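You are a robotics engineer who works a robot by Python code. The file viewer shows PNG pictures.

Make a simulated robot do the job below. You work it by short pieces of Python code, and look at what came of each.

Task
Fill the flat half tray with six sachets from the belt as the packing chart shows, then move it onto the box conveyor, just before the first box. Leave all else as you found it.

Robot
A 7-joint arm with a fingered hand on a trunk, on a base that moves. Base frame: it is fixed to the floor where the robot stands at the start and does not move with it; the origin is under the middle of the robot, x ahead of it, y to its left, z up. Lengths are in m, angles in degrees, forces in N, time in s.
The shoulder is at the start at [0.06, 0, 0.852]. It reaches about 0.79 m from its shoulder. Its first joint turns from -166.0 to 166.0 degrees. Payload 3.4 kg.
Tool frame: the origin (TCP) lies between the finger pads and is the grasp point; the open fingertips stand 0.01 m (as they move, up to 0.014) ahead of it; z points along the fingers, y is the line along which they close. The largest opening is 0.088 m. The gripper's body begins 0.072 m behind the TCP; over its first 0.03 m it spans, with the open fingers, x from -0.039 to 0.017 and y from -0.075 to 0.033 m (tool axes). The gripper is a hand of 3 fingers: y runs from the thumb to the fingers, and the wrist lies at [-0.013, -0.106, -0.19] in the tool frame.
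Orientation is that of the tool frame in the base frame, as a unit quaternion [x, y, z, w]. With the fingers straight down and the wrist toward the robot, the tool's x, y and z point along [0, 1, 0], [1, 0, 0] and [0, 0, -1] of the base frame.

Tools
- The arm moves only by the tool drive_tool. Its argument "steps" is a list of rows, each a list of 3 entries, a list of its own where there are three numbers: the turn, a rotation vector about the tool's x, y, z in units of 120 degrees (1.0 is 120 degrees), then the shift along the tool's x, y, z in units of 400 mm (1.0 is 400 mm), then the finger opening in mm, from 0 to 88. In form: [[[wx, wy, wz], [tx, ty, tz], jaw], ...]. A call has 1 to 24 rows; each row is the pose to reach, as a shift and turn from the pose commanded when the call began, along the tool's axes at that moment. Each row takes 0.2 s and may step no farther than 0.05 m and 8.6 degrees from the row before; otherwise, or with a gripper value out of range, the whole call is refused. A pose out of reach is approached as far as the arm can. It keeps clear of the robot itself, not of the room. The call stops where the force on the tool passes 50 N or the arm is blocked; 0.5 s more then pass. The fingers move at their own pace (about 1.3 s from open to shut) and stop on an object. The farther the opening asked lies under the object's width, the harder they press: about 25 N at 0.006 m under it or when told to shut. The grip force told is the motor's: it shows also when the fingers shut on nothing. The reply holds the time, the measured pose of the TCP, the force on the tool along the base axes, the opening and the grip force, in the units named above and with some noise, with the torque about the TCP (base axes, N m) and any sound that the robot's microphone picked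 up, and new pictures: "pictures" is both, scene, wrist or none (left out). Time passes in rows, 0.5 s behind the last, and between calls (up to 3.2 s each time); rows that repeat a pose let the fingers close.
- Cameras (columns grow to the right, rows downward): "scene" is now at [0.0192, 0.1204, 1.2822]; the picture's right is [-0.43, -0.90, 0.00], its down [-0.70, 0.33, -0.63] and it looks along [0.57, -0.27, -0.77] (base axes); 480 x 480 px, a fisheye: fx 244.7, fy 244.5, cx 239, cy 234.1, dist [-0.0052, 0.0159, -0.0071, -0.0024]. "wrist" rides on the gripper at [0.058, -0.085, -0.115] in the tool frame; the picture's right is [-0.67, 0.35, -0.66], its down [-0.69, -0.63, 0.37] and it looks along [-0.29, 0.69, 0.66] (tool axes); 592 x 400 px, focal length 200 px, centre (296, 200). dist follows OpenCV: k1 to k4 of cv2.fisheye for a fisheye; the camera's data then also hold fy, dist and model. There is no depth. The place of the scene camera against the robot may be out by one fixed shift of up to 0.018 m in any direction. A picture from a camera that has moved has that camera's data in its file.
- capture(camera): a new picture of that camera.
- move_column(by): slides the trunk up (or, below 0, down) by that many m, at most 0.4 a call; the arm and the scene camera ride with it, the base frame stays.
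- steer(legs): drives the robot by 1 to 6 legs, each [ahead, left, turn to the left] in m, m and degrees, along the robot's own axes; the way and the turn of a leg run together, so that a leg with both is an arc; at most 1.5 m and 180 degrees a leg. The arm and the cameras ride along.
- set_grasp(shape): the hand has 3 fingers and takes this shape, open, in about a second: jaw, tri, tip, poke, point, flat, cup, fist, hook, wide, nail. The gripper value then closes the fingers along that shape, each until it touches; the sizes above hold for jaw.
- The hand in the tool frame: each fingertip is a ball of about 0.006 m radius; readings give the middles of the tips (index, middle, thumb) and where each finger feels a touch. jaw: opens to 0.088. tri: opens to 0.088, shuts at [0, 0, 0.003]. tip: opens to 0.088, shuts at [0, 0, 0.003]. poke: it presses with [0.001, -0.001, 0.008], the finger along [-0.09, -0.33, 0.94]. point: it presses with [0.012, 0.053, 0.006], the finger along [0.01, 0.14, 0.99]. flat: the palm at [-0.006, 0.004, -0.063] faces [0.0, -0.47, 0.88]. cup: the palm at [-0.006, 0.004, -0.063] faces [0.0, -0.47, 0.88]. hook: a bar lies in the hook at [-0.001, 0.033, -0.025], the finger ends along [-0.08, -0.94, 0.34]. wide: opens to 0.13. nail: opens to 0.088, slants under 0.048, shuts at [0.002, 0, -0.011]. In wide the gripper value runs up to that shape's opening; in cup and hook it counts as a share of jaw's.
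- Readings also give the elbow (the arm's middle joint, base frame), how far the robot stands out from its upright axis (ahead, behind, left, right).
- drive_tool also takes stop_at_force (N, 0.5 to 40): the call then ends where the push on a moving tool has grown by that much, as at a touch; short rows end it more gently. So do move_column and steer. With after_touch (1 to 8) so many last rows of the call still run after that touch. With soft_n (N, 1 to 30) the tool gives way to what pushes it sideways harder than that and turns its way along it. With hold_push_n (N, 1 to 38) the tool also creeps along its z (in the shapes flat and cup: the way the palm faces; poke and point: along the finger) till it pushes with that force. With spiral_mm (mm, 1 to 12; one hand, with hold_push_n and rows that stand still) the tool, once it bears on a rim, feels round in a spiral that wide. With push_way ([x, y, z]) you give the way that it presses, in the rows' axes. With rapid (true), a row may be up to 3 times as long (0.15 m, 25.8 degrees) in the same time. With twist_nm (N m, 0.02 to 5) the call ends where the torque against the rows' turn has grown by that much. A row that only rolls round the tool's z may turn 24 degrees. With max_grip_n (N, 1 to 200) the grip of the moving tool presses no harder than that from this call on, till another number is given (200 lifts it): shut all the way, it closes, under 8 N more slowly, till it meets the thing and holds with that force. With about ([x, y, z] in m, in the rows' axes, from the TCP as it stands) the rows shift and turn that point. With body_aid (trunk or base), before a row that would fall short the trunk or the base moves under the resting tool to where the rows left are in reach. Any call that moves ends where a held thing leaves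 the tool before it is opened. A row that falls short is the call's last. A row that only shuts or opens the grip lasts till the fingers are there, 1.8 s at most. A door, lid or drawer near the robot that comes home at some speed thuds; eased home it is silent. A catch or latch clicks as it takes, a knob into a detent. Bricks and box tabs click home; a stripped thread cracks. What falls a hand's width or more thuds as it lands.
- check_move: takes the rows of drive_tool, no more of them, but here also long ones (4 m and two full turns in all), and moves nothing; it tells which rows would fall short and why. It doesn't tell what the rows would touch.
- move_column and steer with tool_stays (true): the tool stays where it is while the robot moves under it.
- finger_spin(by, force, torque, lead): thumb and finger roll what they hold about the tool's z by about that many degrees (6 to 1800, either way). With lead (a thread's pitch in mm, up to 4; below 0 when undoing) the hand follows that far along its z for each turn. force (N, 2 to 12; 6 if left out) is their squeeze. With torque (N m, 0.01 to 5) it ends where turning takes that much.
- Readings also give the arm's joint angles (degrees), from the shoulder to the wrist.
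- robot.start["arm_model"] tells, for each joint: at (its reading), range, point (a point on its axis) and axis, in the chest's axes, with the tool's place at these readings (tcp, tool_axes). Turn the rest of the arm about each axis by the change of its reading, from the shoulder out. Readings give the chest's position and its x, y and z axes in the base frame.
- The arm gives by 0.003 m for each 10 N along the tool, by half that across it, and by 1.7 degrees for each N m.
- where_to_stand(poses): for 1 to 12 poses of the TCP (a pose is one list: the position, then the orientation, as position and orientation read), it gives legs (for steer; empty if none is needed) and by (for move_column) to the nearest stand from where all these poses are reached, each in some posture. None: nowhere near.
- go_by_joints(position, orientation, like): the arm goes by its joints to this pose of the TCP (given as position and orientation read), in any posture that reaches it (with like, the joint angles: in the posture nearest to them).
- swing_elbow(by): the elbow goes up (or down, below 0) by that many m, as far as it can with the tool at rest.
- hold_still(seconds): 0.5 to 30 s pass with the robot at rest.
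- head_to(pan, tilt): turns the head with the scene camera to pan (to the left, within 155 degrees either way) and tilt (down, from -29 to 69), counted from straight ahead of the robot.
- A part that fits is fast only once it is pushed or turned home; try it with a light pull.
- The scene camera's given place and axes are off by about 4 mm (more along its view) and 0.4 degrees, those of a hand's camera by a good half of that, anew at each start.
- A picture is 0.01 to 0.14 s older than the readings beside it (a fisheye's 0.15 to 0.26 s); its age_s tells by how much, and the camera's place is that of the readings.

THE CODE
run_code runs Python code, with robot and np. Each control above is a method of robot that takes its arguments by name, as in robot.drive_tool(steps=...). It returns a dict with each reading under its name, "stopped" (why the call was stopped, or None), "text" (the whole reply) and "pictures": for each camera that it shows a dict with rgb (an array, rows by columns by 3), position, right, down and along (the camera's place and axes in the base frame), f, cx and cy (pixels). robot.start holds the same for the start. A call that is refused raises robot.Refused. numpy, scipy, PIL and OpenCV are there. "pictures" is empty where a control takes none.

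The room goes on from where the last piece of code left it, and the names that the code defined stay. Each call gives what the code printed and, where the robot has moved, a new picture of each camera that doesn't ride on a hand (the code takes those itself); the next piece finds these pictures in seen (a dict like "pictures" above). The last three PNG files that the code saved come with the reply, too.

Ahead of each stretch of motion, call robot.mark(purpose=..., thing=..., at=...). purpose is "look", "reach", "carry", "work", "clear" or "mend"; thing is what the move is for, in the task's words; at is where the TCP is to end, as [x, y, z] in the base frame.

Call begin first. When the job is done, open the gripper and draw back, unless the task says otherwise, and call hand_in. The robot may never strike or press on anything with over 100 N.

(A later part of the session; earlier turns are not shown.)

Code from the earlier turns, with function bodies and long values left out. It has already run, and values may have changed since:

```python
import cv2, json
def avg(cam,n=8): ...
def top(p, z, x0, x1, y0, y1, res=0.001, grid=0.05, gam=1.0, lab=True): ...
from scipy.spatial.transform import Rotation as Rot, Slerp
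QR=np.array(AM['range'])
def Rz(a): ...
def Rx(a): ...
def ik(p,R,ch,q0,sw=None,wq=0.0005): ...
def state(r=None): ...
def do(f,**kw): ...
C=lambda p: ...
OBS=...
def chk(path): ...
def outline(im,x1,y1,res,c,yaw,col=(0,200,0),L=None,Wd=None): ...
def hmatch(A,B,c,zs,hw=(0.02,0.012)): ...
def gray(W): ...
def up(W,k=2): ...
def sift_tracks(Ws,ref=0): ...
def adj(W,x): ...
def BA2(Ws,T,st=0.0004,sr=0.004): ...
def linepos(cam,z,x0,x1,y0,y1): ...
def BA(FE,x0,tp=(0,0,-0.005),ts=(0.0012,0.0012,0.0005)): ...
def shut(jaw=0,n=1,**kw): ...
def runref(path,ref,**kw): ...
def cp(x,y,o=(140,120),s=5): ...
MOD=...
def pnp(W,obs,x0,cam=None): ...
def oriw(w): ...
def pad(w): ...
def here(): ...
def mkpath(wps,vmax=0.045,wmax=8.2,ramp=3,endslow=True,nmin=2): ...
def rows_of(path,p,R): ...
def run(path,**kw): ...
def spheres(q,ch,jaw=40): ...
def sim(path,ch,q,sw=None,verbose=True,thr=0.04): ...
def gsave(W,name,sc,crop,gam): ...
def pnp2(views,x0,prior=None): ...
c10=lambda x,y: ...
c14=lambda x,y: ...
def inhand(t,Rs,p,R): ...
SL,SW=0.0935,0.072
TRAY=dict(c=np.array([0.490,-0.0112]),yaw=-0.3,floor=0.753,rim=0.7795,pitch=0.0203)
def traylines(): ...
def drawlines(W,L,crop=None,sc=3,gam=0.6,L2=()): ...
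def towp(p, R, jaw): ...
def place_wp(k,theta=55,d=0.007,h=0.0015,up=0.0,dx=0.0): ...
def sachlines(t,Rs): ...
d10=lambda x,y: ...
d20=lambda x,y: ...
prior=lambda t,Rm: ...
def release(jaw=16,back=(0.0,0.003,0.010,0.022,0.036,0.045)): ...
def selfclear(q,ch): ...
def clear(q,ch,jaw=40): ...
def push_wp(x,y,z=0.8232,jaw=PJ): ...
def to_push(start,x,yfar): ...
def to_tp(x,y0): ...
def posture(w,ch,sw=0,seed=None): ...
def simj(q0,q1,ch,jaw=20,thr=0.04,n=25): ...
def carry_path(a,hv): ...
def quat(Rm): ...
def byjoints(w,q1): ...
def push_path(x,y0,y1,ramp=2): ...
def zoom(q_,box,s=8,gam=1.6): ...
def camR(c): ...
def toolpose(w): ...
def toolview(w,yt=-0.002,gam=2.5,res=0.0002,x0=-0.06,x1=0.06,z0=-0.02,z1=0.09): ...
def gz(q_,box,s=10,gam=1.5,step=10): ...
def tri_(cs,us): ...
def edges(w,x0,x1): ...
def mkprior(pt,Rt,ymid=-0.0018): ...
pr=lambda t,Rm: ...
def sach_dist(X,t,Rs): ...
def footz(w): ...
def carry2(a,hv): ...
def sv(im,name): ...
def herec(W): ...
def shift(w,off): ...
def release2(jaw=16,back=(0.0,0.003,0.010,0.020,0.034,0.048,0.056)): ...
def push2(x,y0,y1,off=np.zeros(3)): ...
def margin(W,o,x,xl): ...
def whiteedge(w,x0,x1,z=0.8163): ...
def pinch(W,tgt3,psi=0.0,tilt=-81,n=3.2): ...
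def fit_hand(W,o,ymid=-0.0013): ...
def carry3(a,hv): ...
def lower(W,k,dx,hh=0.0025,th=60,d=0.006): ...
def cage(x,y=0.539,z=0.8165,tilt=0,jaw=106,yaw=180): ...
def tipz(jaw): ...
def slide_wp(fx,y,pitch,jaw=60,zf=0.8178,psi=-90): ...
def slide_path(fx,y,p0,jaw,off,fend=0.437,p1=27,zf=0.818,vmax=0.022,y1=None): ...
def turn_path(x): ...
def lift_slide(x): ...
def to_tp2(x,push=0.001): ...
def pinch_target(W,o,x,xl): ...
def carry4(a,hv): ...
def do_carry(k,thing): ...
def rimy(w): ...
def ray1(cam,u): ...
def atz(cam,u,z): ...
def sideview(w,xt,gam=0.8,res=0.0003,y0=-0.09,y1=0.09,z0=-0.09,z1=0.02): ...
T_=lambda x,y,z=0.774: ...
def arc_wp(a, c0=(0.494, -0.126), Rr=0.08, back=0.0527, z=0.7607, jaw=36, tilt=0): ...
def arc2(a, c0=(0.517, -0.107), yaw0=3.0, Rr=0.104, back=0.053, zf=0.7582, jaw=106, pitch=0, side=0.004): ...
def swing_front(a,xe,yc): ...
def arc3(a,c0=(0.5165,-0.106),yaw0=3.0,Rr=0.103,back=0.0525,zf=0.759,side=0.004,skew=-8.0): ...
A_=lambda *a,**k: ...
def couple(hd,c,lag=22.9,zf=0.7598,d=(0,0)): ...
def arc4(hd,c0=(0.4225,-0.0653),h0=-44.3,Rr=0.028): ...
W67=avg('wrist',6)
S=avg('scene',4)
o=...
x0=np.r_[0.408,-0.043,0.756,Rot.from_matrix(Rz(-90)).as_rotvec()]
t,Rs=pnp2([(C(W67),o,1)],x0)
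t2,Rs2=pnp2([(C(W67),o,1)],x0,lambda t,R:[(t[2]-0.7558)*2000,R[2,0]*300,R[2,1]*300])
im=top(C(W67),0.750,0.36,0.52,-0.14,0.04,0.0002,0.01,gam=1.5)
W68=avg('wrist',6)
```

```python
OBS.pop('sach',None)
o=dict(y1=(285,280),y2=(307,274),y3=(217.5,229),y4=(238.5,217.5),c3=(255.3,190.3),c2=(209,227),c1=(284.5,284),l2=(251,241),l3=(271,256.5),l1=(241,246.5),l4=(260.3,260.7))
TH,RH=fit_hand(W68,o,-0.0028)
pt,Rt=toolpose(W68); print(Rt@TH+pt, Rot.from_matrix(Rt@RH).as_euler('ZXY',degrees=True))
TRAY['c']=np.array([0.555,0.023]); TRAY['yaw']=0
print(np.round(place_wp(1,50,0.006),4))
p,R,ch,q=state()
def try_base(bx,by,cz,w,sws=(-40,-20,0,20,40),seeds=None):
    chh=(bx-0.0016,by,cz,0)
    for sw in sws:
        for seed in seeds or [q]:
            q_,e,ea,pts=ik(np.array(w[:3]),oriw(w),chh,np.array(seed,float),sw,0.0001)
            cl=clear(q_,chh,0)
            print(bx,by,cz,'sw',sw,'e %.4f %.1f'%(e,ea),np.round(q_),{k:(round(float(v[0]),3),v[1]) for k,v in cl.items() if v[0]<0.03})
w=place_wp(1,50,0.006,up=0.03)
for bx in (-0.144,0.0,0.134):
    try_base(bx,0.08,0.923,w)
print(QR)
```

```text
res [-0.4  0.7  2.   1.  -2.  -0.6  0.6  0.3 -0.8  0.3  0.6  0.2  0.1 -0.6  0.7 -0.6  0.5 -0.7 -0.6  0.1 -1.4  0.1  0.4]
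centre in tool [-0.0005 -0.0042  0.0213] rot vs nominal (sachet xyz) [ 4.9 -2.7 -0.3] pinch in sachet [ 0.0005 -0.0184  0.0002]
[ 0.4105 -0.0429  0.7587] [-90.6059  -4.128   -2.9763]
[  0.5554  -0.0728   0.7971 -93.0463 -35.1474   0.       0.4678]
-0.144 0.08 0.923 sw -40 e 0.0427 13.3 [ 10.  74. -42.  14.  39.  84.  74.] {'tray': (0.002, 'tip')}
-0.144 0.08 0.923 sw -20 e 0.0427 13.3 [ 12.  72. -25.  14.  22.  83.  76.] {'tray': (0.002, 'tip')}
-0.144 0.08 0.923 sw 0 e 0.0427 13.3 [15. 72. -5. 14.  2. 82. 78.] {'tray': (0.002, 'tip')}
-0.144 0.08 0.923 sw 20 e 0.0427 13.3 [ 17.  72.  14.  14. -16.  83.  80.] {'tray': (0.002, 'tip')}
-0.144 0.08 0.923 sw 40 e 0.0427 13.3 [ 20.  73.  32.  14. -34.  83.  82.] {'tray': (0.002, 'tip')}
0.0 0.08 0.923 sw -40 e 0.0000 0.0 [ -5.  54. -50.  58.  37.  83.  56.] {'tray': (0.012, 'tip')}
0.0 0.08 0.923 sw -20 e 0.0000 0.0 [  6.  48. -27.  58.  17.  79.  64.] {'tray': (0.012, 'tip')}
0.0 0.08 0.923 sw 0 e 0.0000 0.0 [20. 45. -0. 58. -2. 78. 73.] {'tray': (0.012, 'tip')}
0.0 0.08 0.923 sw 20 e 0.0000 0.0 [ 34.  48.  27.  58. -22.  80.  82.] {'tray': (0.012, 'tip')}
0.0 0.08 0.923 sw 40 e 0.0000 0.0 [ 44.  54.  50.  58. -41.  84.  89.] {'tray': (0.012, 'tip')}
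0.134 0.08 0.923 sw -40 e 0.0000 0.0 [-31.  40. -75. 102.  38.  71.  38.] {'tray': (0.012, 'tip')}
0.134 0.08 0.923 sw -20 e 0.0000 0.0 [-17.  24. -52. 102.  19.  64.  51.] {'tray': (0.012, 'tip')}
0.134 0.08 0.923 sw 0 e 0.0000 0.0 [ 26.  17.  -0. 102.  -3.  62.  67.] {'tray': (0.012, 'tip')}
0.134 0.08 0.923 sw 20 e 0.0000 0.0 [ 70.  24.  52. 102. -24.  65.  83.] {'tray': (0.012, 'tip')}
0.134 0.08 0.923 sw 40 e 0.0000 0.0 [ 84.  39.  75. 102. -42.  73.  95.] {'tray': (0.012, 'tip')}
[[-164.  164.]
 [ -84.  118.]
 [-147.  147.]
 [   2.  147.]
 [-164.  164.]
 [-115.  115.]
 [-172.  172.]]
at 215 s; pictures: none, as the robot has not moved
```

```python
W69=avg('wrist',6)
a=gz(W68,(200,175,350,300),5,1.5); b=gz(W69,(200,175,350,300),5,1.5); sv(np.hstack([a,b]),'a.png')
p,R,ch,q=state(); h=here()
hv=place_wp(1,50,0.006,up=0.05); hv=np.array(hv); hv[0]=0.445; hv[1]=-0.085; print(np.round(hv,3))
wps=[h,[h[0]+0.003,h[1],h[2]+0.016,-90,-80,0,-90],[0.415,-0.055,0.805,-91,-62,0,-55],hv]
path=mkpath(wps,vmax=0.03,wmax=7.5,ramp=3); print(len(path))
q1=sim(path,ch,q,thr=0.04); chk(path)
print(np.round([footz(w).min(0) for w in path],3).T); print(np.round([footz(w).max(0) for w in path],3).T)
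qq=q1.copy()
for bx in np.linspace(ch[0],0.132,8):
    chh=(bx,ch[1],ch[2],0); qq,e,ea,pts=ik(hv[:3],oriw(hv),chh,qq,None,0.002); print(round(bx,3),np.round(qq),np.round(pts[3],2),{k:(round(float(v[0]),3),v[1]) for k,v in clear(qq,chh,0).items() if v[0]<0.05})
```

```text
[  0.445  -0.085   0.847 -93.046 -35.147   0.      0.468]
16
 rows 16 bad 0 qend [ 14.  65. -27.  23.  22.  96.  68.] qmin [  5.  21. -27.  23.  22.  18.  39.] qmax [ 14.  65. -10. 126. 128.  96.  93.] maxstep [ 4.  4.  7.  9. 26.  8. 23.] elbow [0.15 0.01 1.01]
  near: {'table': (0.006, 'tip')}
check: every row is in reach
fingertips at the last pose, as now bent (base frame): [[0.45, -0.088, 0.84], [0.436, -0.09, 0.84], [0.446, -0.073, 0.852]]
[[ 0.447  0.45   0.449  0.446  0.441  0.436  0.431  0.426  0.421  0.415  0.411  0.406  0.403  0.4    0.398  0.398]
 [-0.09  -0.088 -0.083 -0.077 -0.072 -0.066 -0.061 -0.057 -0.053 -0.05  -0.047 -0.046 -0.045 -0.045 -0.046 -0.046]
 [ 0.763  0.775  0.78   0.781  0.781  0.782  0.784  0.786  0.789  0.791  0.794  0.797  0.799  0.802  0.804  0.804]]
[[ 0.447  0.454  0.464  0.472  0.478  0.483  0.487  0.49   0.493  0.494  0.495  0.495  0.494  0.493  0.492  0.492]
 [ 0.004  0.006  0.01   0.013  0.015  0.015  0.014  0.012  0.008  0.002 -0.005 -0.013 -0.023 -0.034 -0.042 -0.046]
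 [ 0.768  0.78   0.784  0.785  0.785  0.785  0.786  0.788  0.791  0.793  0.795  0.797  0.8    0.802  0.804  0.805]]
-0.146 [ 14.  65. -27.  23.  22.  96.  68.] [0.15 0.01 1.01] {}
-0.106 [  6.  47. -30.  56.  19.  82.  62.] [0.16 0.04 1.08] {}
-0.066 [  3.  37. -31.  72.  16.  76.  59.] [0.17 0.05 1.11] {}
-0.027 [  0.  29. -33.  85.  13.  71.  58.] [0.18 0.06 1.14] {}
0.013 [ -1.  21. -34.  96.  10.  67.  57.] [0.19 0.06 1.16] {}
0.053 [ -2.  13. -36. 106.   6.  64.  57.] [0.2  0.06 1.17] {}
0.092 [ -2.   5. -37. 114.   0.  62.  57.] [0.2  0.06 1.18] {}
0.132 [ -1.  -4. -37. 122.  -5.  61.  58.] [0.2  0.06 1.18] {}
at 215 s; pictures: scene, a.png
```

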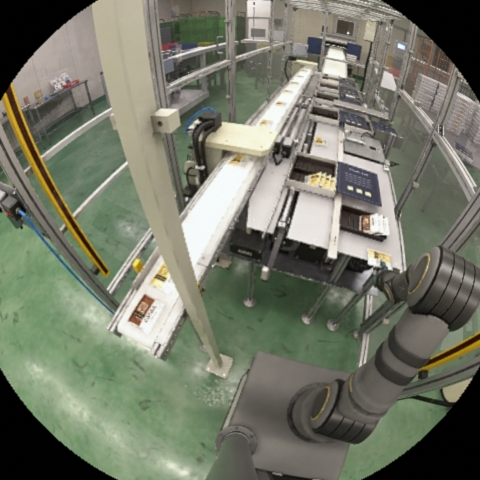

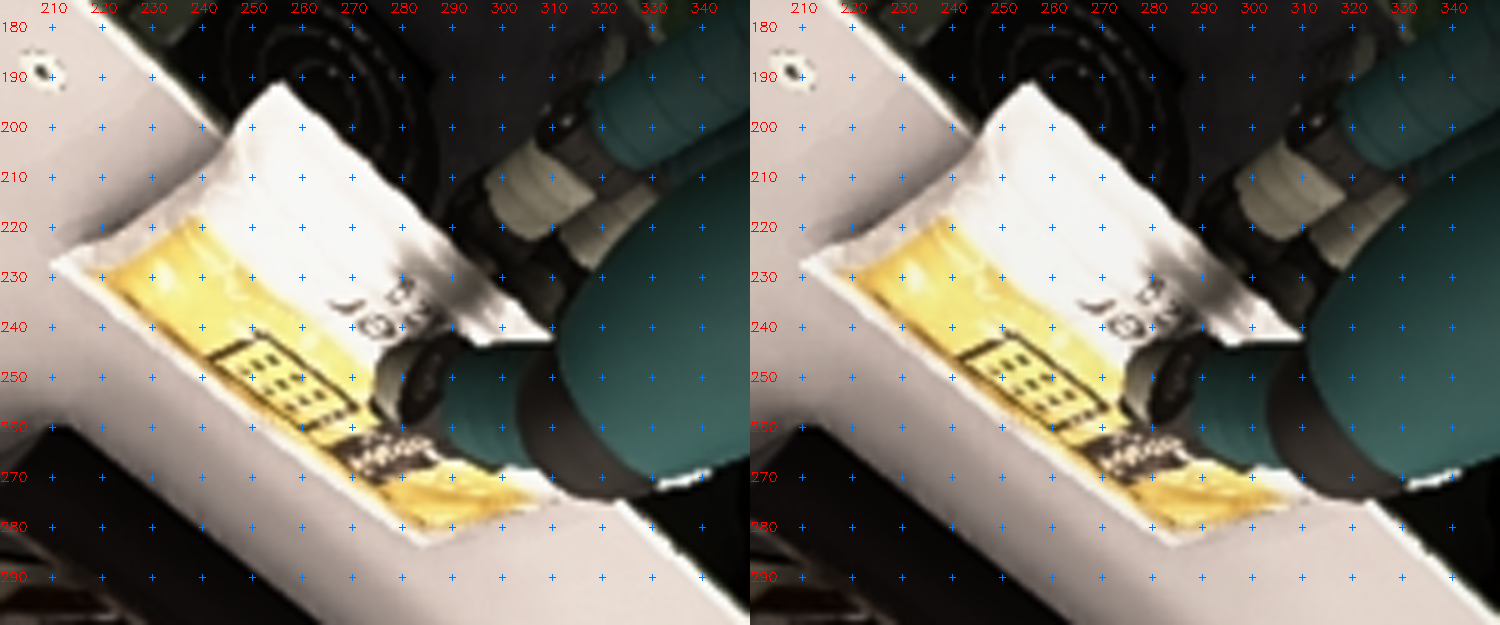

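```python
hv[0]=0.435; hv[1]=-0.095; hv[2]=0.842
wps=[h,[h[0]+0.003,h[1],h[2]+0.016,-90,-80,0,-90],[0.408,-0.06,0.805,-91,-62,0,-55],hv]
path=mkpath(wps,vmax=0.03,wmax=6.3,ramp=3); print(len(path))
q1=sim(path,ch,q,thr=0.04); t_=chk(path)['text']; assert 'every row' in t_
print(np.round([footz(w).max(0) for w in path],3).T)
robot.mark(purpose='mend',thing='butter sachet back to slot 1',at=[0.555,-0.075,0.795])
r=run(path); print(r['fingertips'])
W70=avg('wrist',6); pt,Rt=toolpose(W70); print(pt)
sv(cv2.resize(W70['rgb'],None,fx=2,fy=2,interpolation=cv2.INTER_CUBIC),'a.png'); sv(gz(W70,(200,175,350,300),8,1.5),'b.png')
```

```text
19
 rows 19 bad 0 qend [ 13.  59. -27.  34.  20.  90.  65.] qmin [  6.  21. -27.  34.  20.  17.  39.] qmax [ 13.  59.  -9. 126. 128.  90.  92.] maxstep [ 4.  3.  7.  6. 23.  7. 20.] elbow [0.15 0.01 1.03]
  near: {'table': (0.006, 'tip')}
check: every row is in reach
fingertips at the last pose, as now bent (base frame): [[0.44, -0.098, 0.834], [0.426, -0.1, 0.835], [0.436, -0.083, 0.846]]
[[ 0.447  0.453  0.46   0.465  0.47   0.474  0.477  0.479  0.481  0.483  0.484  0.485  0.485  0.485  0.484  0.484  0.483  0.482  0.482]
 [ 0.004  0.006  0.008  0.01   0.011  0.011  0.011  0.009  0.007  0.004 -0.001 -0.006 -0.012 -0.019 -0.027 -0.036 -0.046 -0.053 -0.056]
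 [ 0.767  0.779  0.783  0.785  0.785  0.785  0.785  0.786  0.787  0.789  0.79   0.792  0.793  0.794  0.796  0.797  0.798  0.799  0.799]]
t 219.6 pos [0.436, -0.0956, 0.842] q [0.952, -0.021, -0.009, -0.304] F [0.4, -0.5, 0.2] w 0.0062 gf 3.5 stopped None
   joints [16.6, 59.4, -15.5, 31.7, 11.3, 90.7, 67.4] elbow [0.1423, 0.005, 1.0248] chest [-0.1453, 0.0803, 0.9225] base [-0.1441, 0.0792, -0.1]
   >> touch: [[0.0055, 0.0024, 0.0041], [-0.0089, 0.0028, 0.0025], [0.0012, -0.0079, 0.0027]]
   >> joints allow a turn about the tool's z of: [0.0, -130.0]
[[0.0057, 0.0064, 0.0036], [-0.0089, 0.0085, 0.0033], [0.0003, -0.0121, 0.0016]]
[ 0.4354 -0.0958  0.8422]
at 220 s; pictures: scene, a.png, b.png
```

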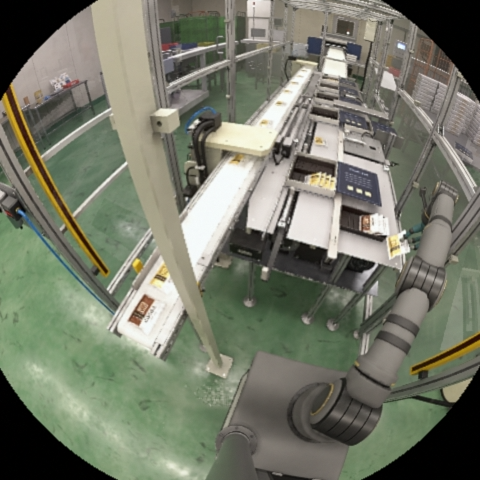

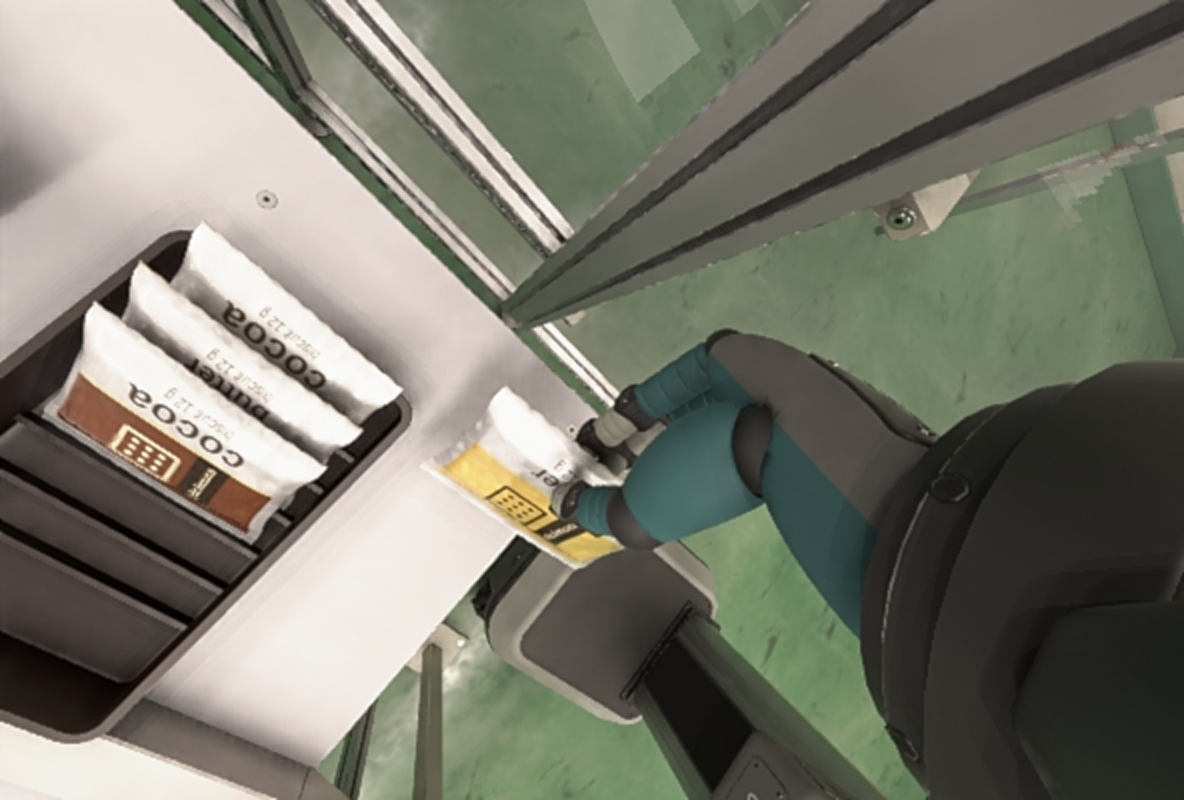

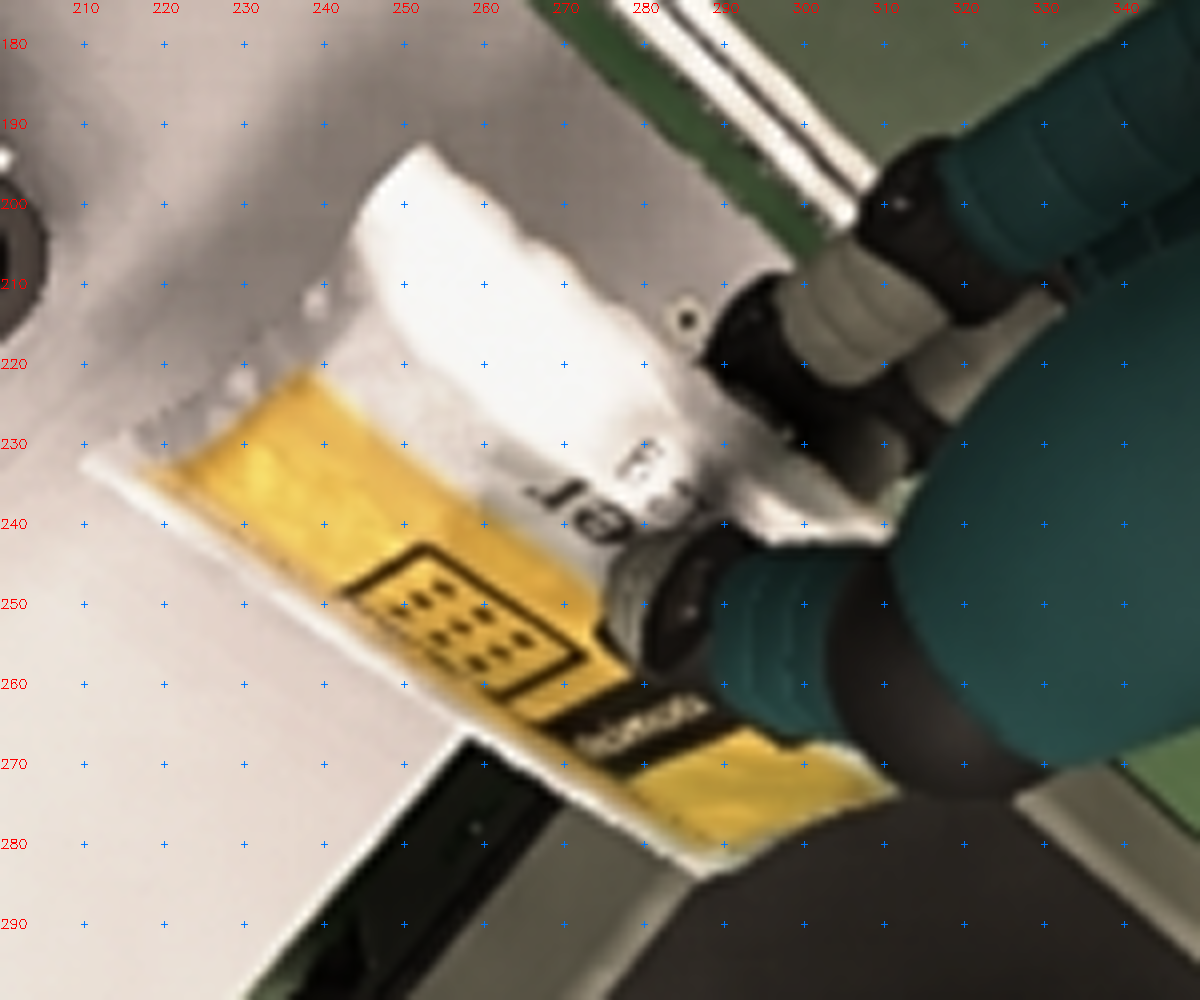

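```python
a=top(C(W70),0.7795,0.48,0.63,-0.10,0.13,0.0002,0.01,gam=0.6); sv(a,'a.png')
sv(gz(W70,(10,100,220,290),6,0.8),'b.png')
sv(gz(W67,(130,255,300,375),7,0.7),'c.png')
```

```text
at 220 s; pictures: a.png, b.png, c.png
```

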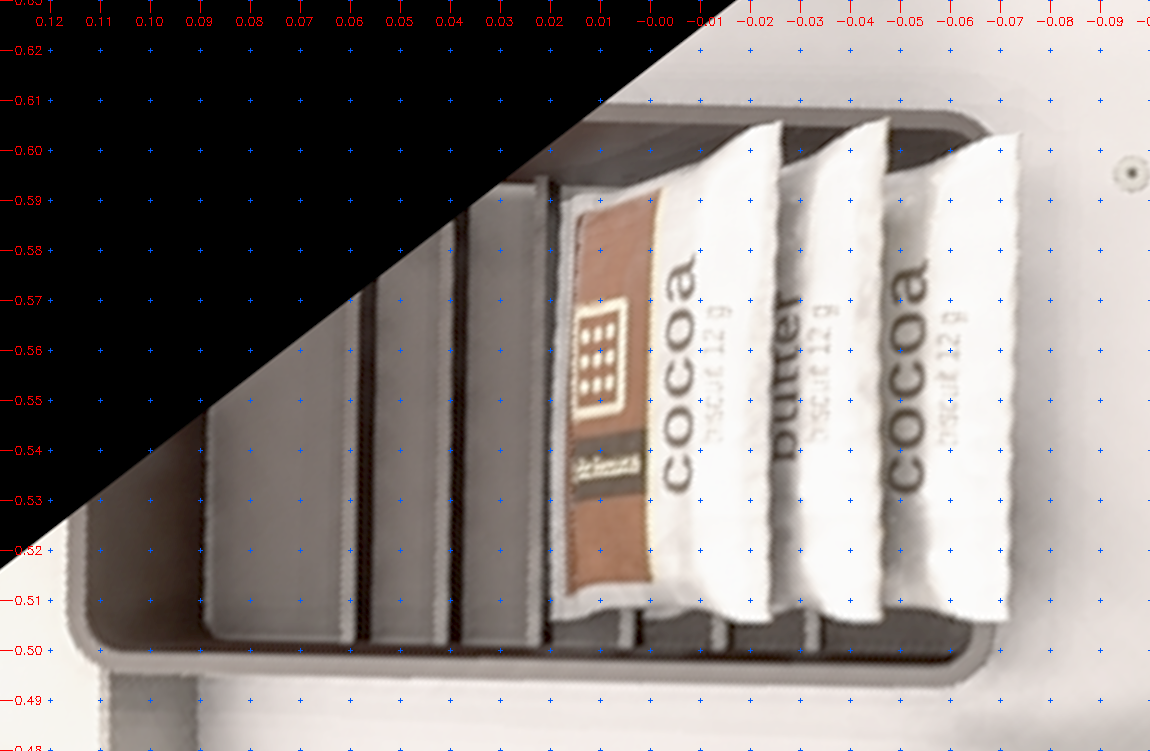

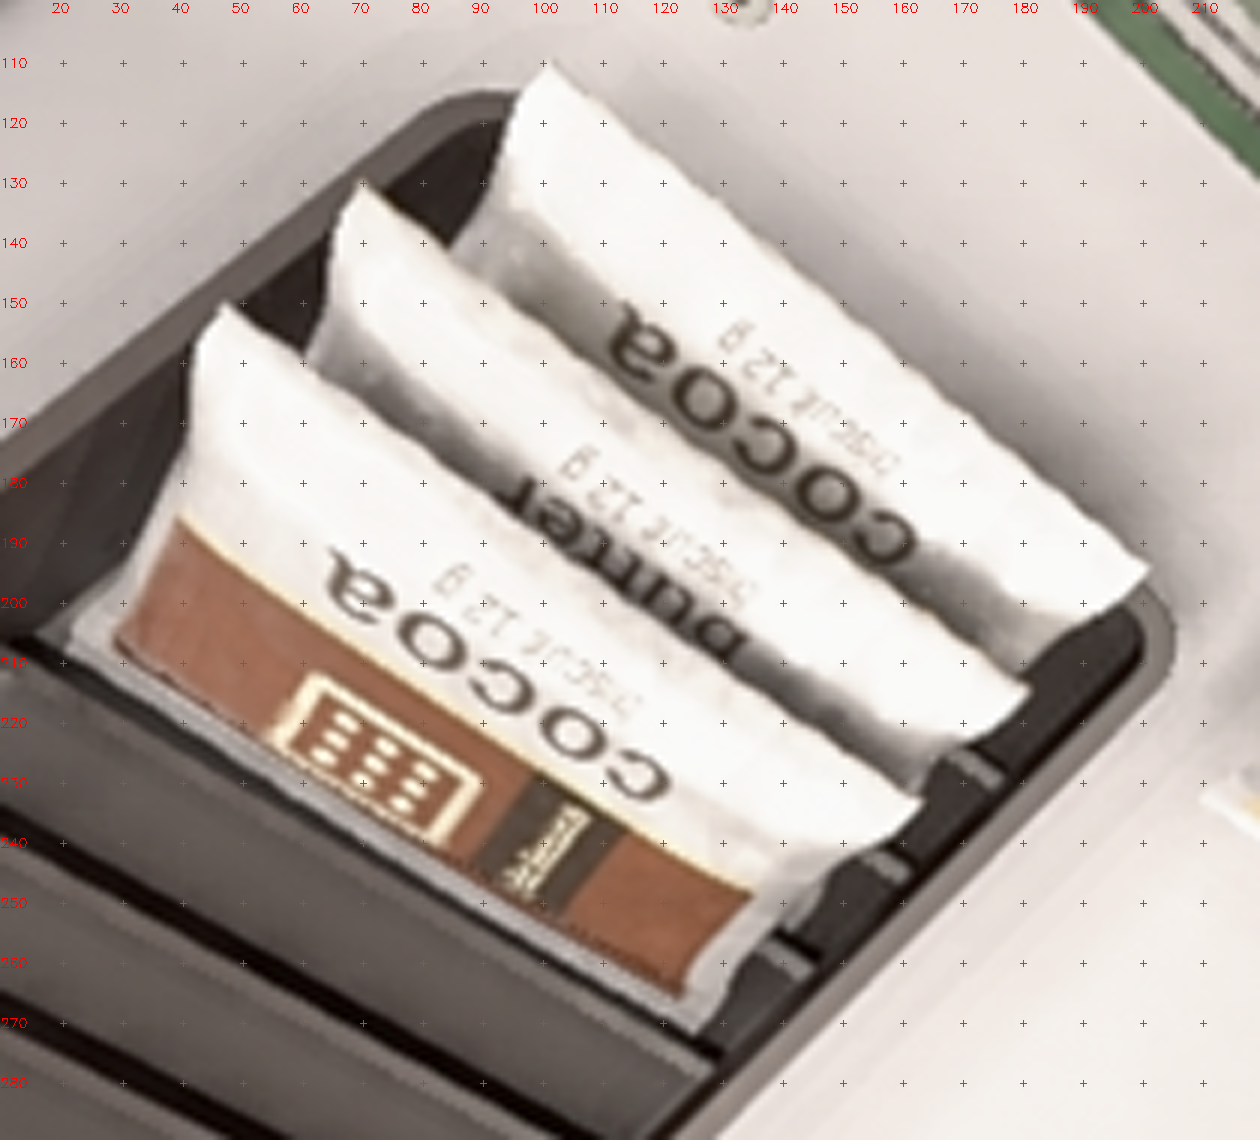

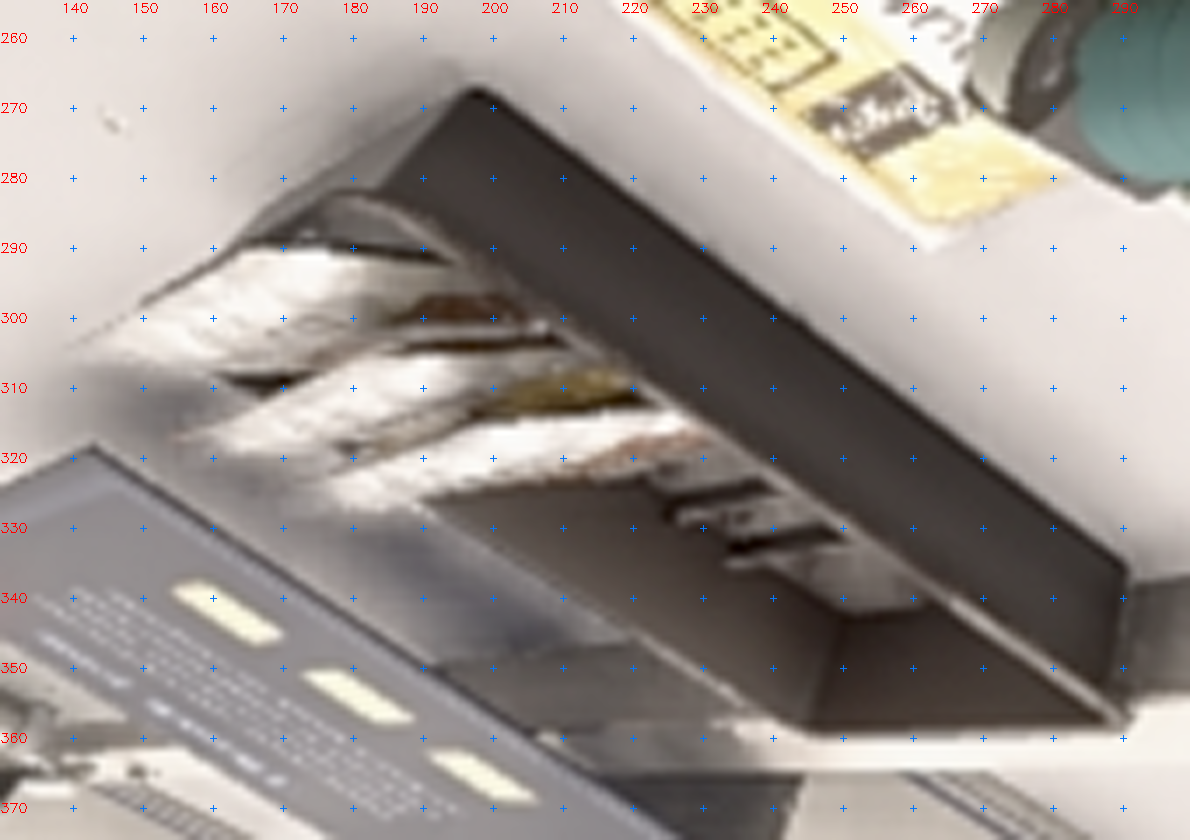

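```python
robot.mark(purpose='mend',thing='butter sachet back to slot 1',at=[0.436,-0.0956,0.842])
r=do(robot.steer,legs=[[0.277,0.0,0.0]],tool_stays=True); print(r['fingertips'])
W71=avg('wrist',6); pt,Rt=toolpose(W71); print(pt)
a=top(C(W71),0.7795,0.48,0.63,-0.10,0.13,0.0002,0.01,gam=0.6); sv(a,'a.png'); sv(gz(W71,(200,175,350,300),8,1.5),'b.png')
```

```text
t 225.8 pos [0.44, -0.0979, 0.8422] q [0.952, -0.024, -0.006, -0.304] F [1.0, 0.4, 0.3] w 0.0027 gf 3.4 stopped None
   joints [15.1, -2.4, -24.7, 122.1, -3.6, 60.4, 54.1] elbow [0.2125, 0.0612, 1.1838] chest [0.137, 0.0788, 0.9217] base [0.1363, 0.0791, -0.3]
   >> touch: [[0.0051, 0.0022, 0.0044], [-0.0087, 0.0027, 0.0026], [0.0013, -0.0077, 0.0027]]
[[0.0055, 0.0058, 0.0044], [-0.0089, 0.0085, 0.0033], [0.0003, -0.0119, 0.0036]]
[ 0.4411 -0.0974  0.8419]
at 226 s; pictures: scene, a.png, b.png
```

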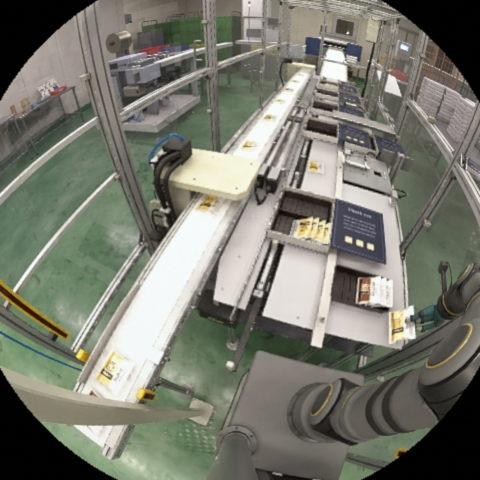

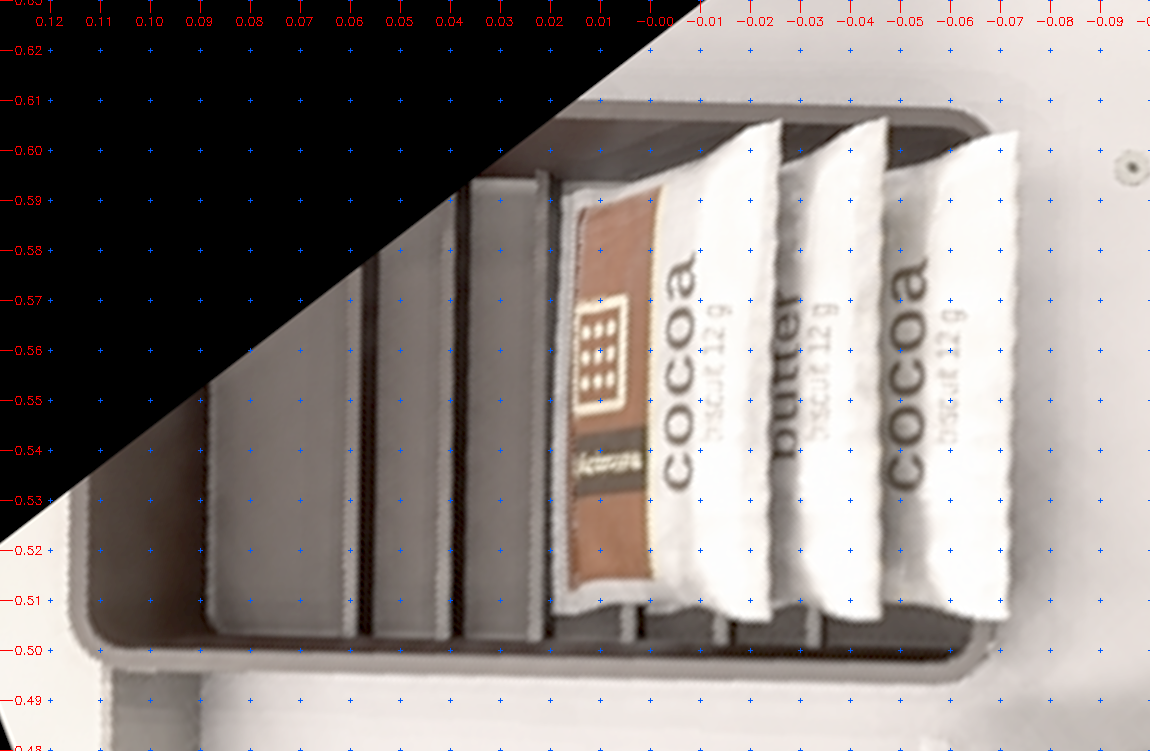

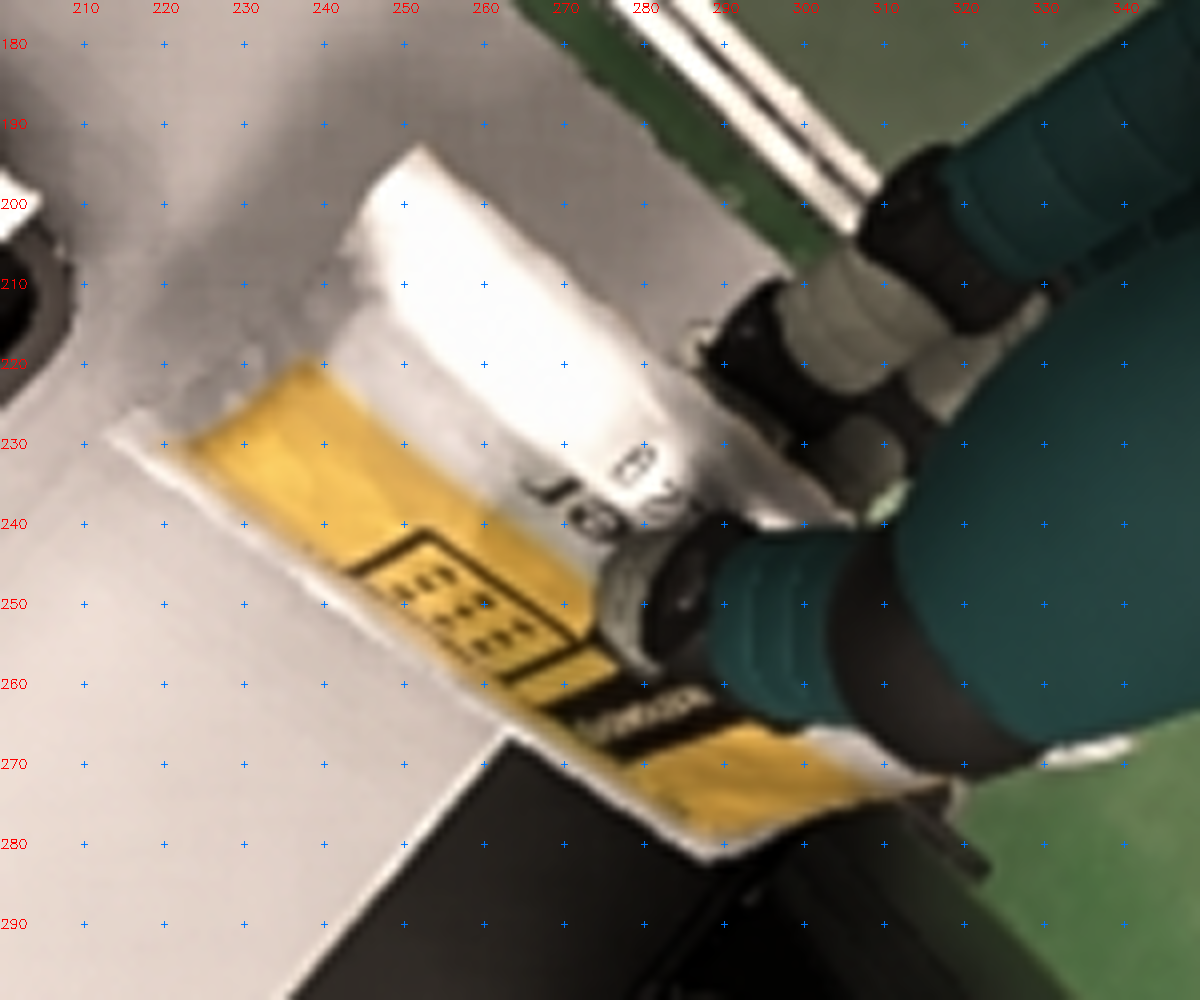

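```python
o70=dict(y1=(288,280.5),y2=(310,272.5),y3=(219,233.5),y4=(237.5,220.5),c3=(252.3,192),c2=(209,232.5),c1=(287.5,284.5),l2=(252.3,242.3),l3=(273,256.3),l1=(242.3,248.7),l4=(261,261.7))
fit_hand(W70,o70,-0.0026)
o71=dict(y1=(288,279.3),y2=(309,273),y3=(221.5,230),y4=(238,219.3),c3=(252,192.5),c2=(212.5,229),c1=(287.7,282.3),l2=(252.3,240.7),l3=(272.5,255.3),l1=(243,246.3),l4=(262,259.8))
TH,RH=fit_hand(W71,o71,-0.0026)
# rim and #2 edge in W71
cam=C(W71); print(cam['position'])
sv(gz(W71,(90,100,220,240),8,0.8),'a.png')
b=top(cam,0.7565,0.48,0.63,-0.10,0.13,0.0002,0.01,gam=0.6); sv(b,'b.png')
```

```text
res [-0.2  0.3  1.6  0.7 -3.6 -0.7  0.7 -0.  -0.5  0.1  0.4 -0.5  0.5 -1.  -0.  -0.   0.   0.2 -0.9  0.7 -0.1  0.7  1. ]
centre in tool [-0.0014 -0.004   0.0212] rot vs nominal (sachet xyz) [ 6.3 -5.1  2. ] pinch in sachet [ 0.0007 -0.0182  0.0007]
res [-0.1  0.   1.4  1.  -3.2 -0.7  0.7 -0.1 -0.7  0.2  0.3 -0.7  0.6 -0.4  0.2  0.1  0.1  0.2 -0.5  0.5 -0.8  0.5  1.3]
centre in tool [-0.0018 -0.0026  0.0228] rot vs nominal (sachet xyz) [ 2.5 -3.1  2.4] pinch in sachet [ 0.0009 -0.0198  0.001 ]
[ 0.5058 -0.0961  0.9873]
at 226 s; pictures: a.png, b.png
```

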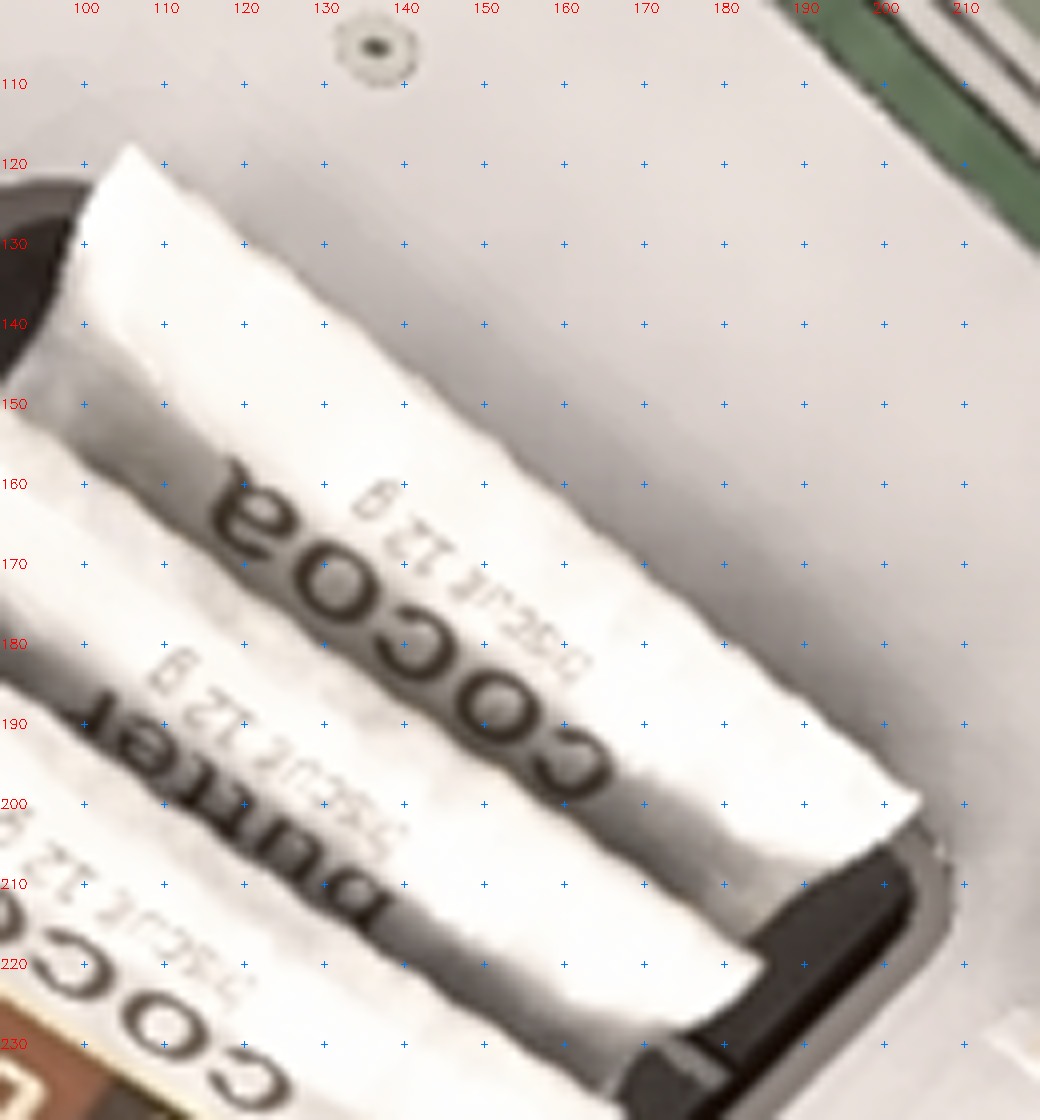

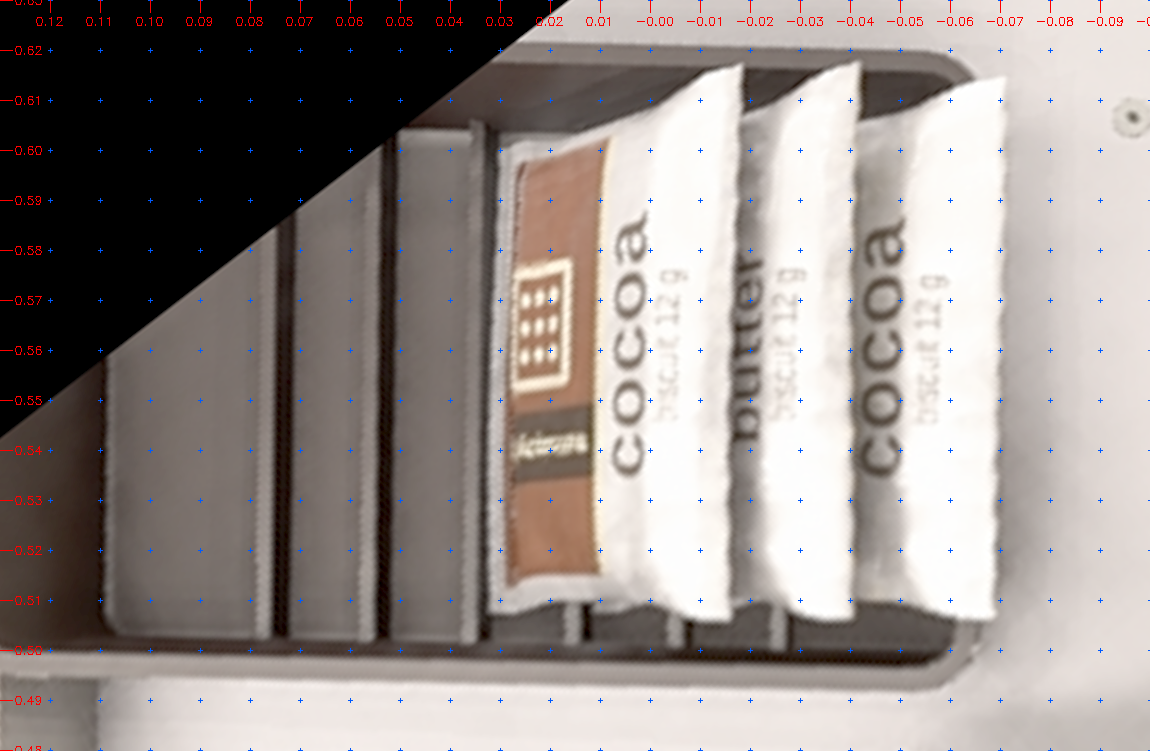

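```python
TRAY.update(c=np.array([0.552,0.0232]),yaw=-0.9,rim=0.7803,floor=0.754)
OBS['tray']=([0.493,-0.069,0.7],[0.61,0.116,0.781]); OBS['stack']=([0.506,-0.075,0.7],[0.60,0.0,0.80])
def foot_wp(s,z,theta,dx=0.0,jaw=0):
    Rt=Rz(TRAY['yaw']); foot=Rt@[dx,-0.0922+s,0]+np.r_[TRAY['c'],z]
    Rs=Rt@Rx(-theta); c=foot-Rs[:,1]*SW/2; Rh=Rs@RH.T
    return towp(c-Rh@TH,Rh,jaw)
p,R,ch,q=state(); h,off=herec(W71); print(off)
hv=shift(foot_wp(-0.016,0.789,45),off); print(np.round(hv,4))
m=0.5*(h+hv); m[0]=h[0]+0.016; m[1]=h[1]-0.024; m[2]=h[2]+0.002
path=mkpath([h,m,hv],vmax=0.025,wmax=5,ramp=2); print(len(path)); sim(path,ch,q,thr=0.04)
print(np.round([footz(w)[0] for w in path],3).T); print(np.round([footz(w)[1] for w in path],3).T)
t_=chk(path)['text']; assert 'every row' in t_
F=np.array([footz(w)[0] for w in path]); assert all((f[0]<0.495) or (f[1]<-0.079) or f[2]>0.802 for f in F)
robot.mark(purpose='carry',thing='butter sachet to slot 1',at=[float(v) for v in foot_wp(0.034,0.757,50)[:3]])
r=run(path); print(r['fingertips'])
W72=avg('wrist',6); pt,Rt=toolpose(W72); print(pt)
sv(drawlines(W72,traylines(),(130,140,380,370),5,0.8,sachlines(Rt@TH+pt,Rt@RH)),'a.png'); sv(gz(W72,(180,175,340,310),8,1.3),'b.png')
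```

```text
[-0.0011 -0.0005  0.0003]
[  0.5492  -0.1283   0.8298 -90.4395 -42.4459   0.      -4.4991]
6
 rows 6 bad 0 qend [ 19.  23. -22.  95.  14.  67.  49.] qmin [ 15.  -2. -26.  95.  -4.  60.  47.] qmax [ 19.  23. -22. 122.  14.  67.  54.] maxstep [2. 6. 1. 7. 6. 2. 4.] elbow [0.32 0.02 1.15]
  near: {'fpost': (0.025, 'wrist')}
[[ 0.395  0.415  0.44   0.465  0.49   0.502]
 [-0.072 -0.083 -0.084 -0.085 -0.085 -0.085]
 [ 0.8    0.802  0.801  0.797  0.792  0.789]]
[[ 0.489  0.509  0.534  0.559  0.584  0.596]
 [-0.069 -0.082 -0.085 -0.086 -0.086 -0.086]
 [ 0.798  0.801  0.8    0.797  0.792  0.789]]
check: every row is in reach
fingertips at the last pose, as now bent (base frame): [[0.555, -0.13, 0.822], [0.541, -0.131, 0.821], [0.552, -0.117, 0.835]]
t 227.5 pos [0.5496, -0.1273, 0.8301] q [0.93, -0.041, 0.013, -0.364] F [0.2, 0.4, 0.3] w 0.004 gf 3.4 stopped None
   joints [18.3, 24.0, -23.3, 94.0, 14.8, 68.1, 48.5] elbow [0.3216, 0.0244, 1.1491] chest [0.137, 0.0787, 0.9217] base [0.1362, 0.0791, -0.3]
   >> touch: [[0.005, 0.0021, 0.0046], [-0.0092, 0.0031, 0.0034], [0.0012, -0.0071, 0.0032]]
   >> joints allow a turn about the tool's z of: [60.0, -180.0]
[[0.0055, 0.0058, 0.0044], [-0.0089, 0.0085, 0.0033], [0.0005, -0.0117, 0.0032]]
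[ 0.5502 -0.1275  0.8307]
at 228 s; pictures: scene, a.png, b.png
```

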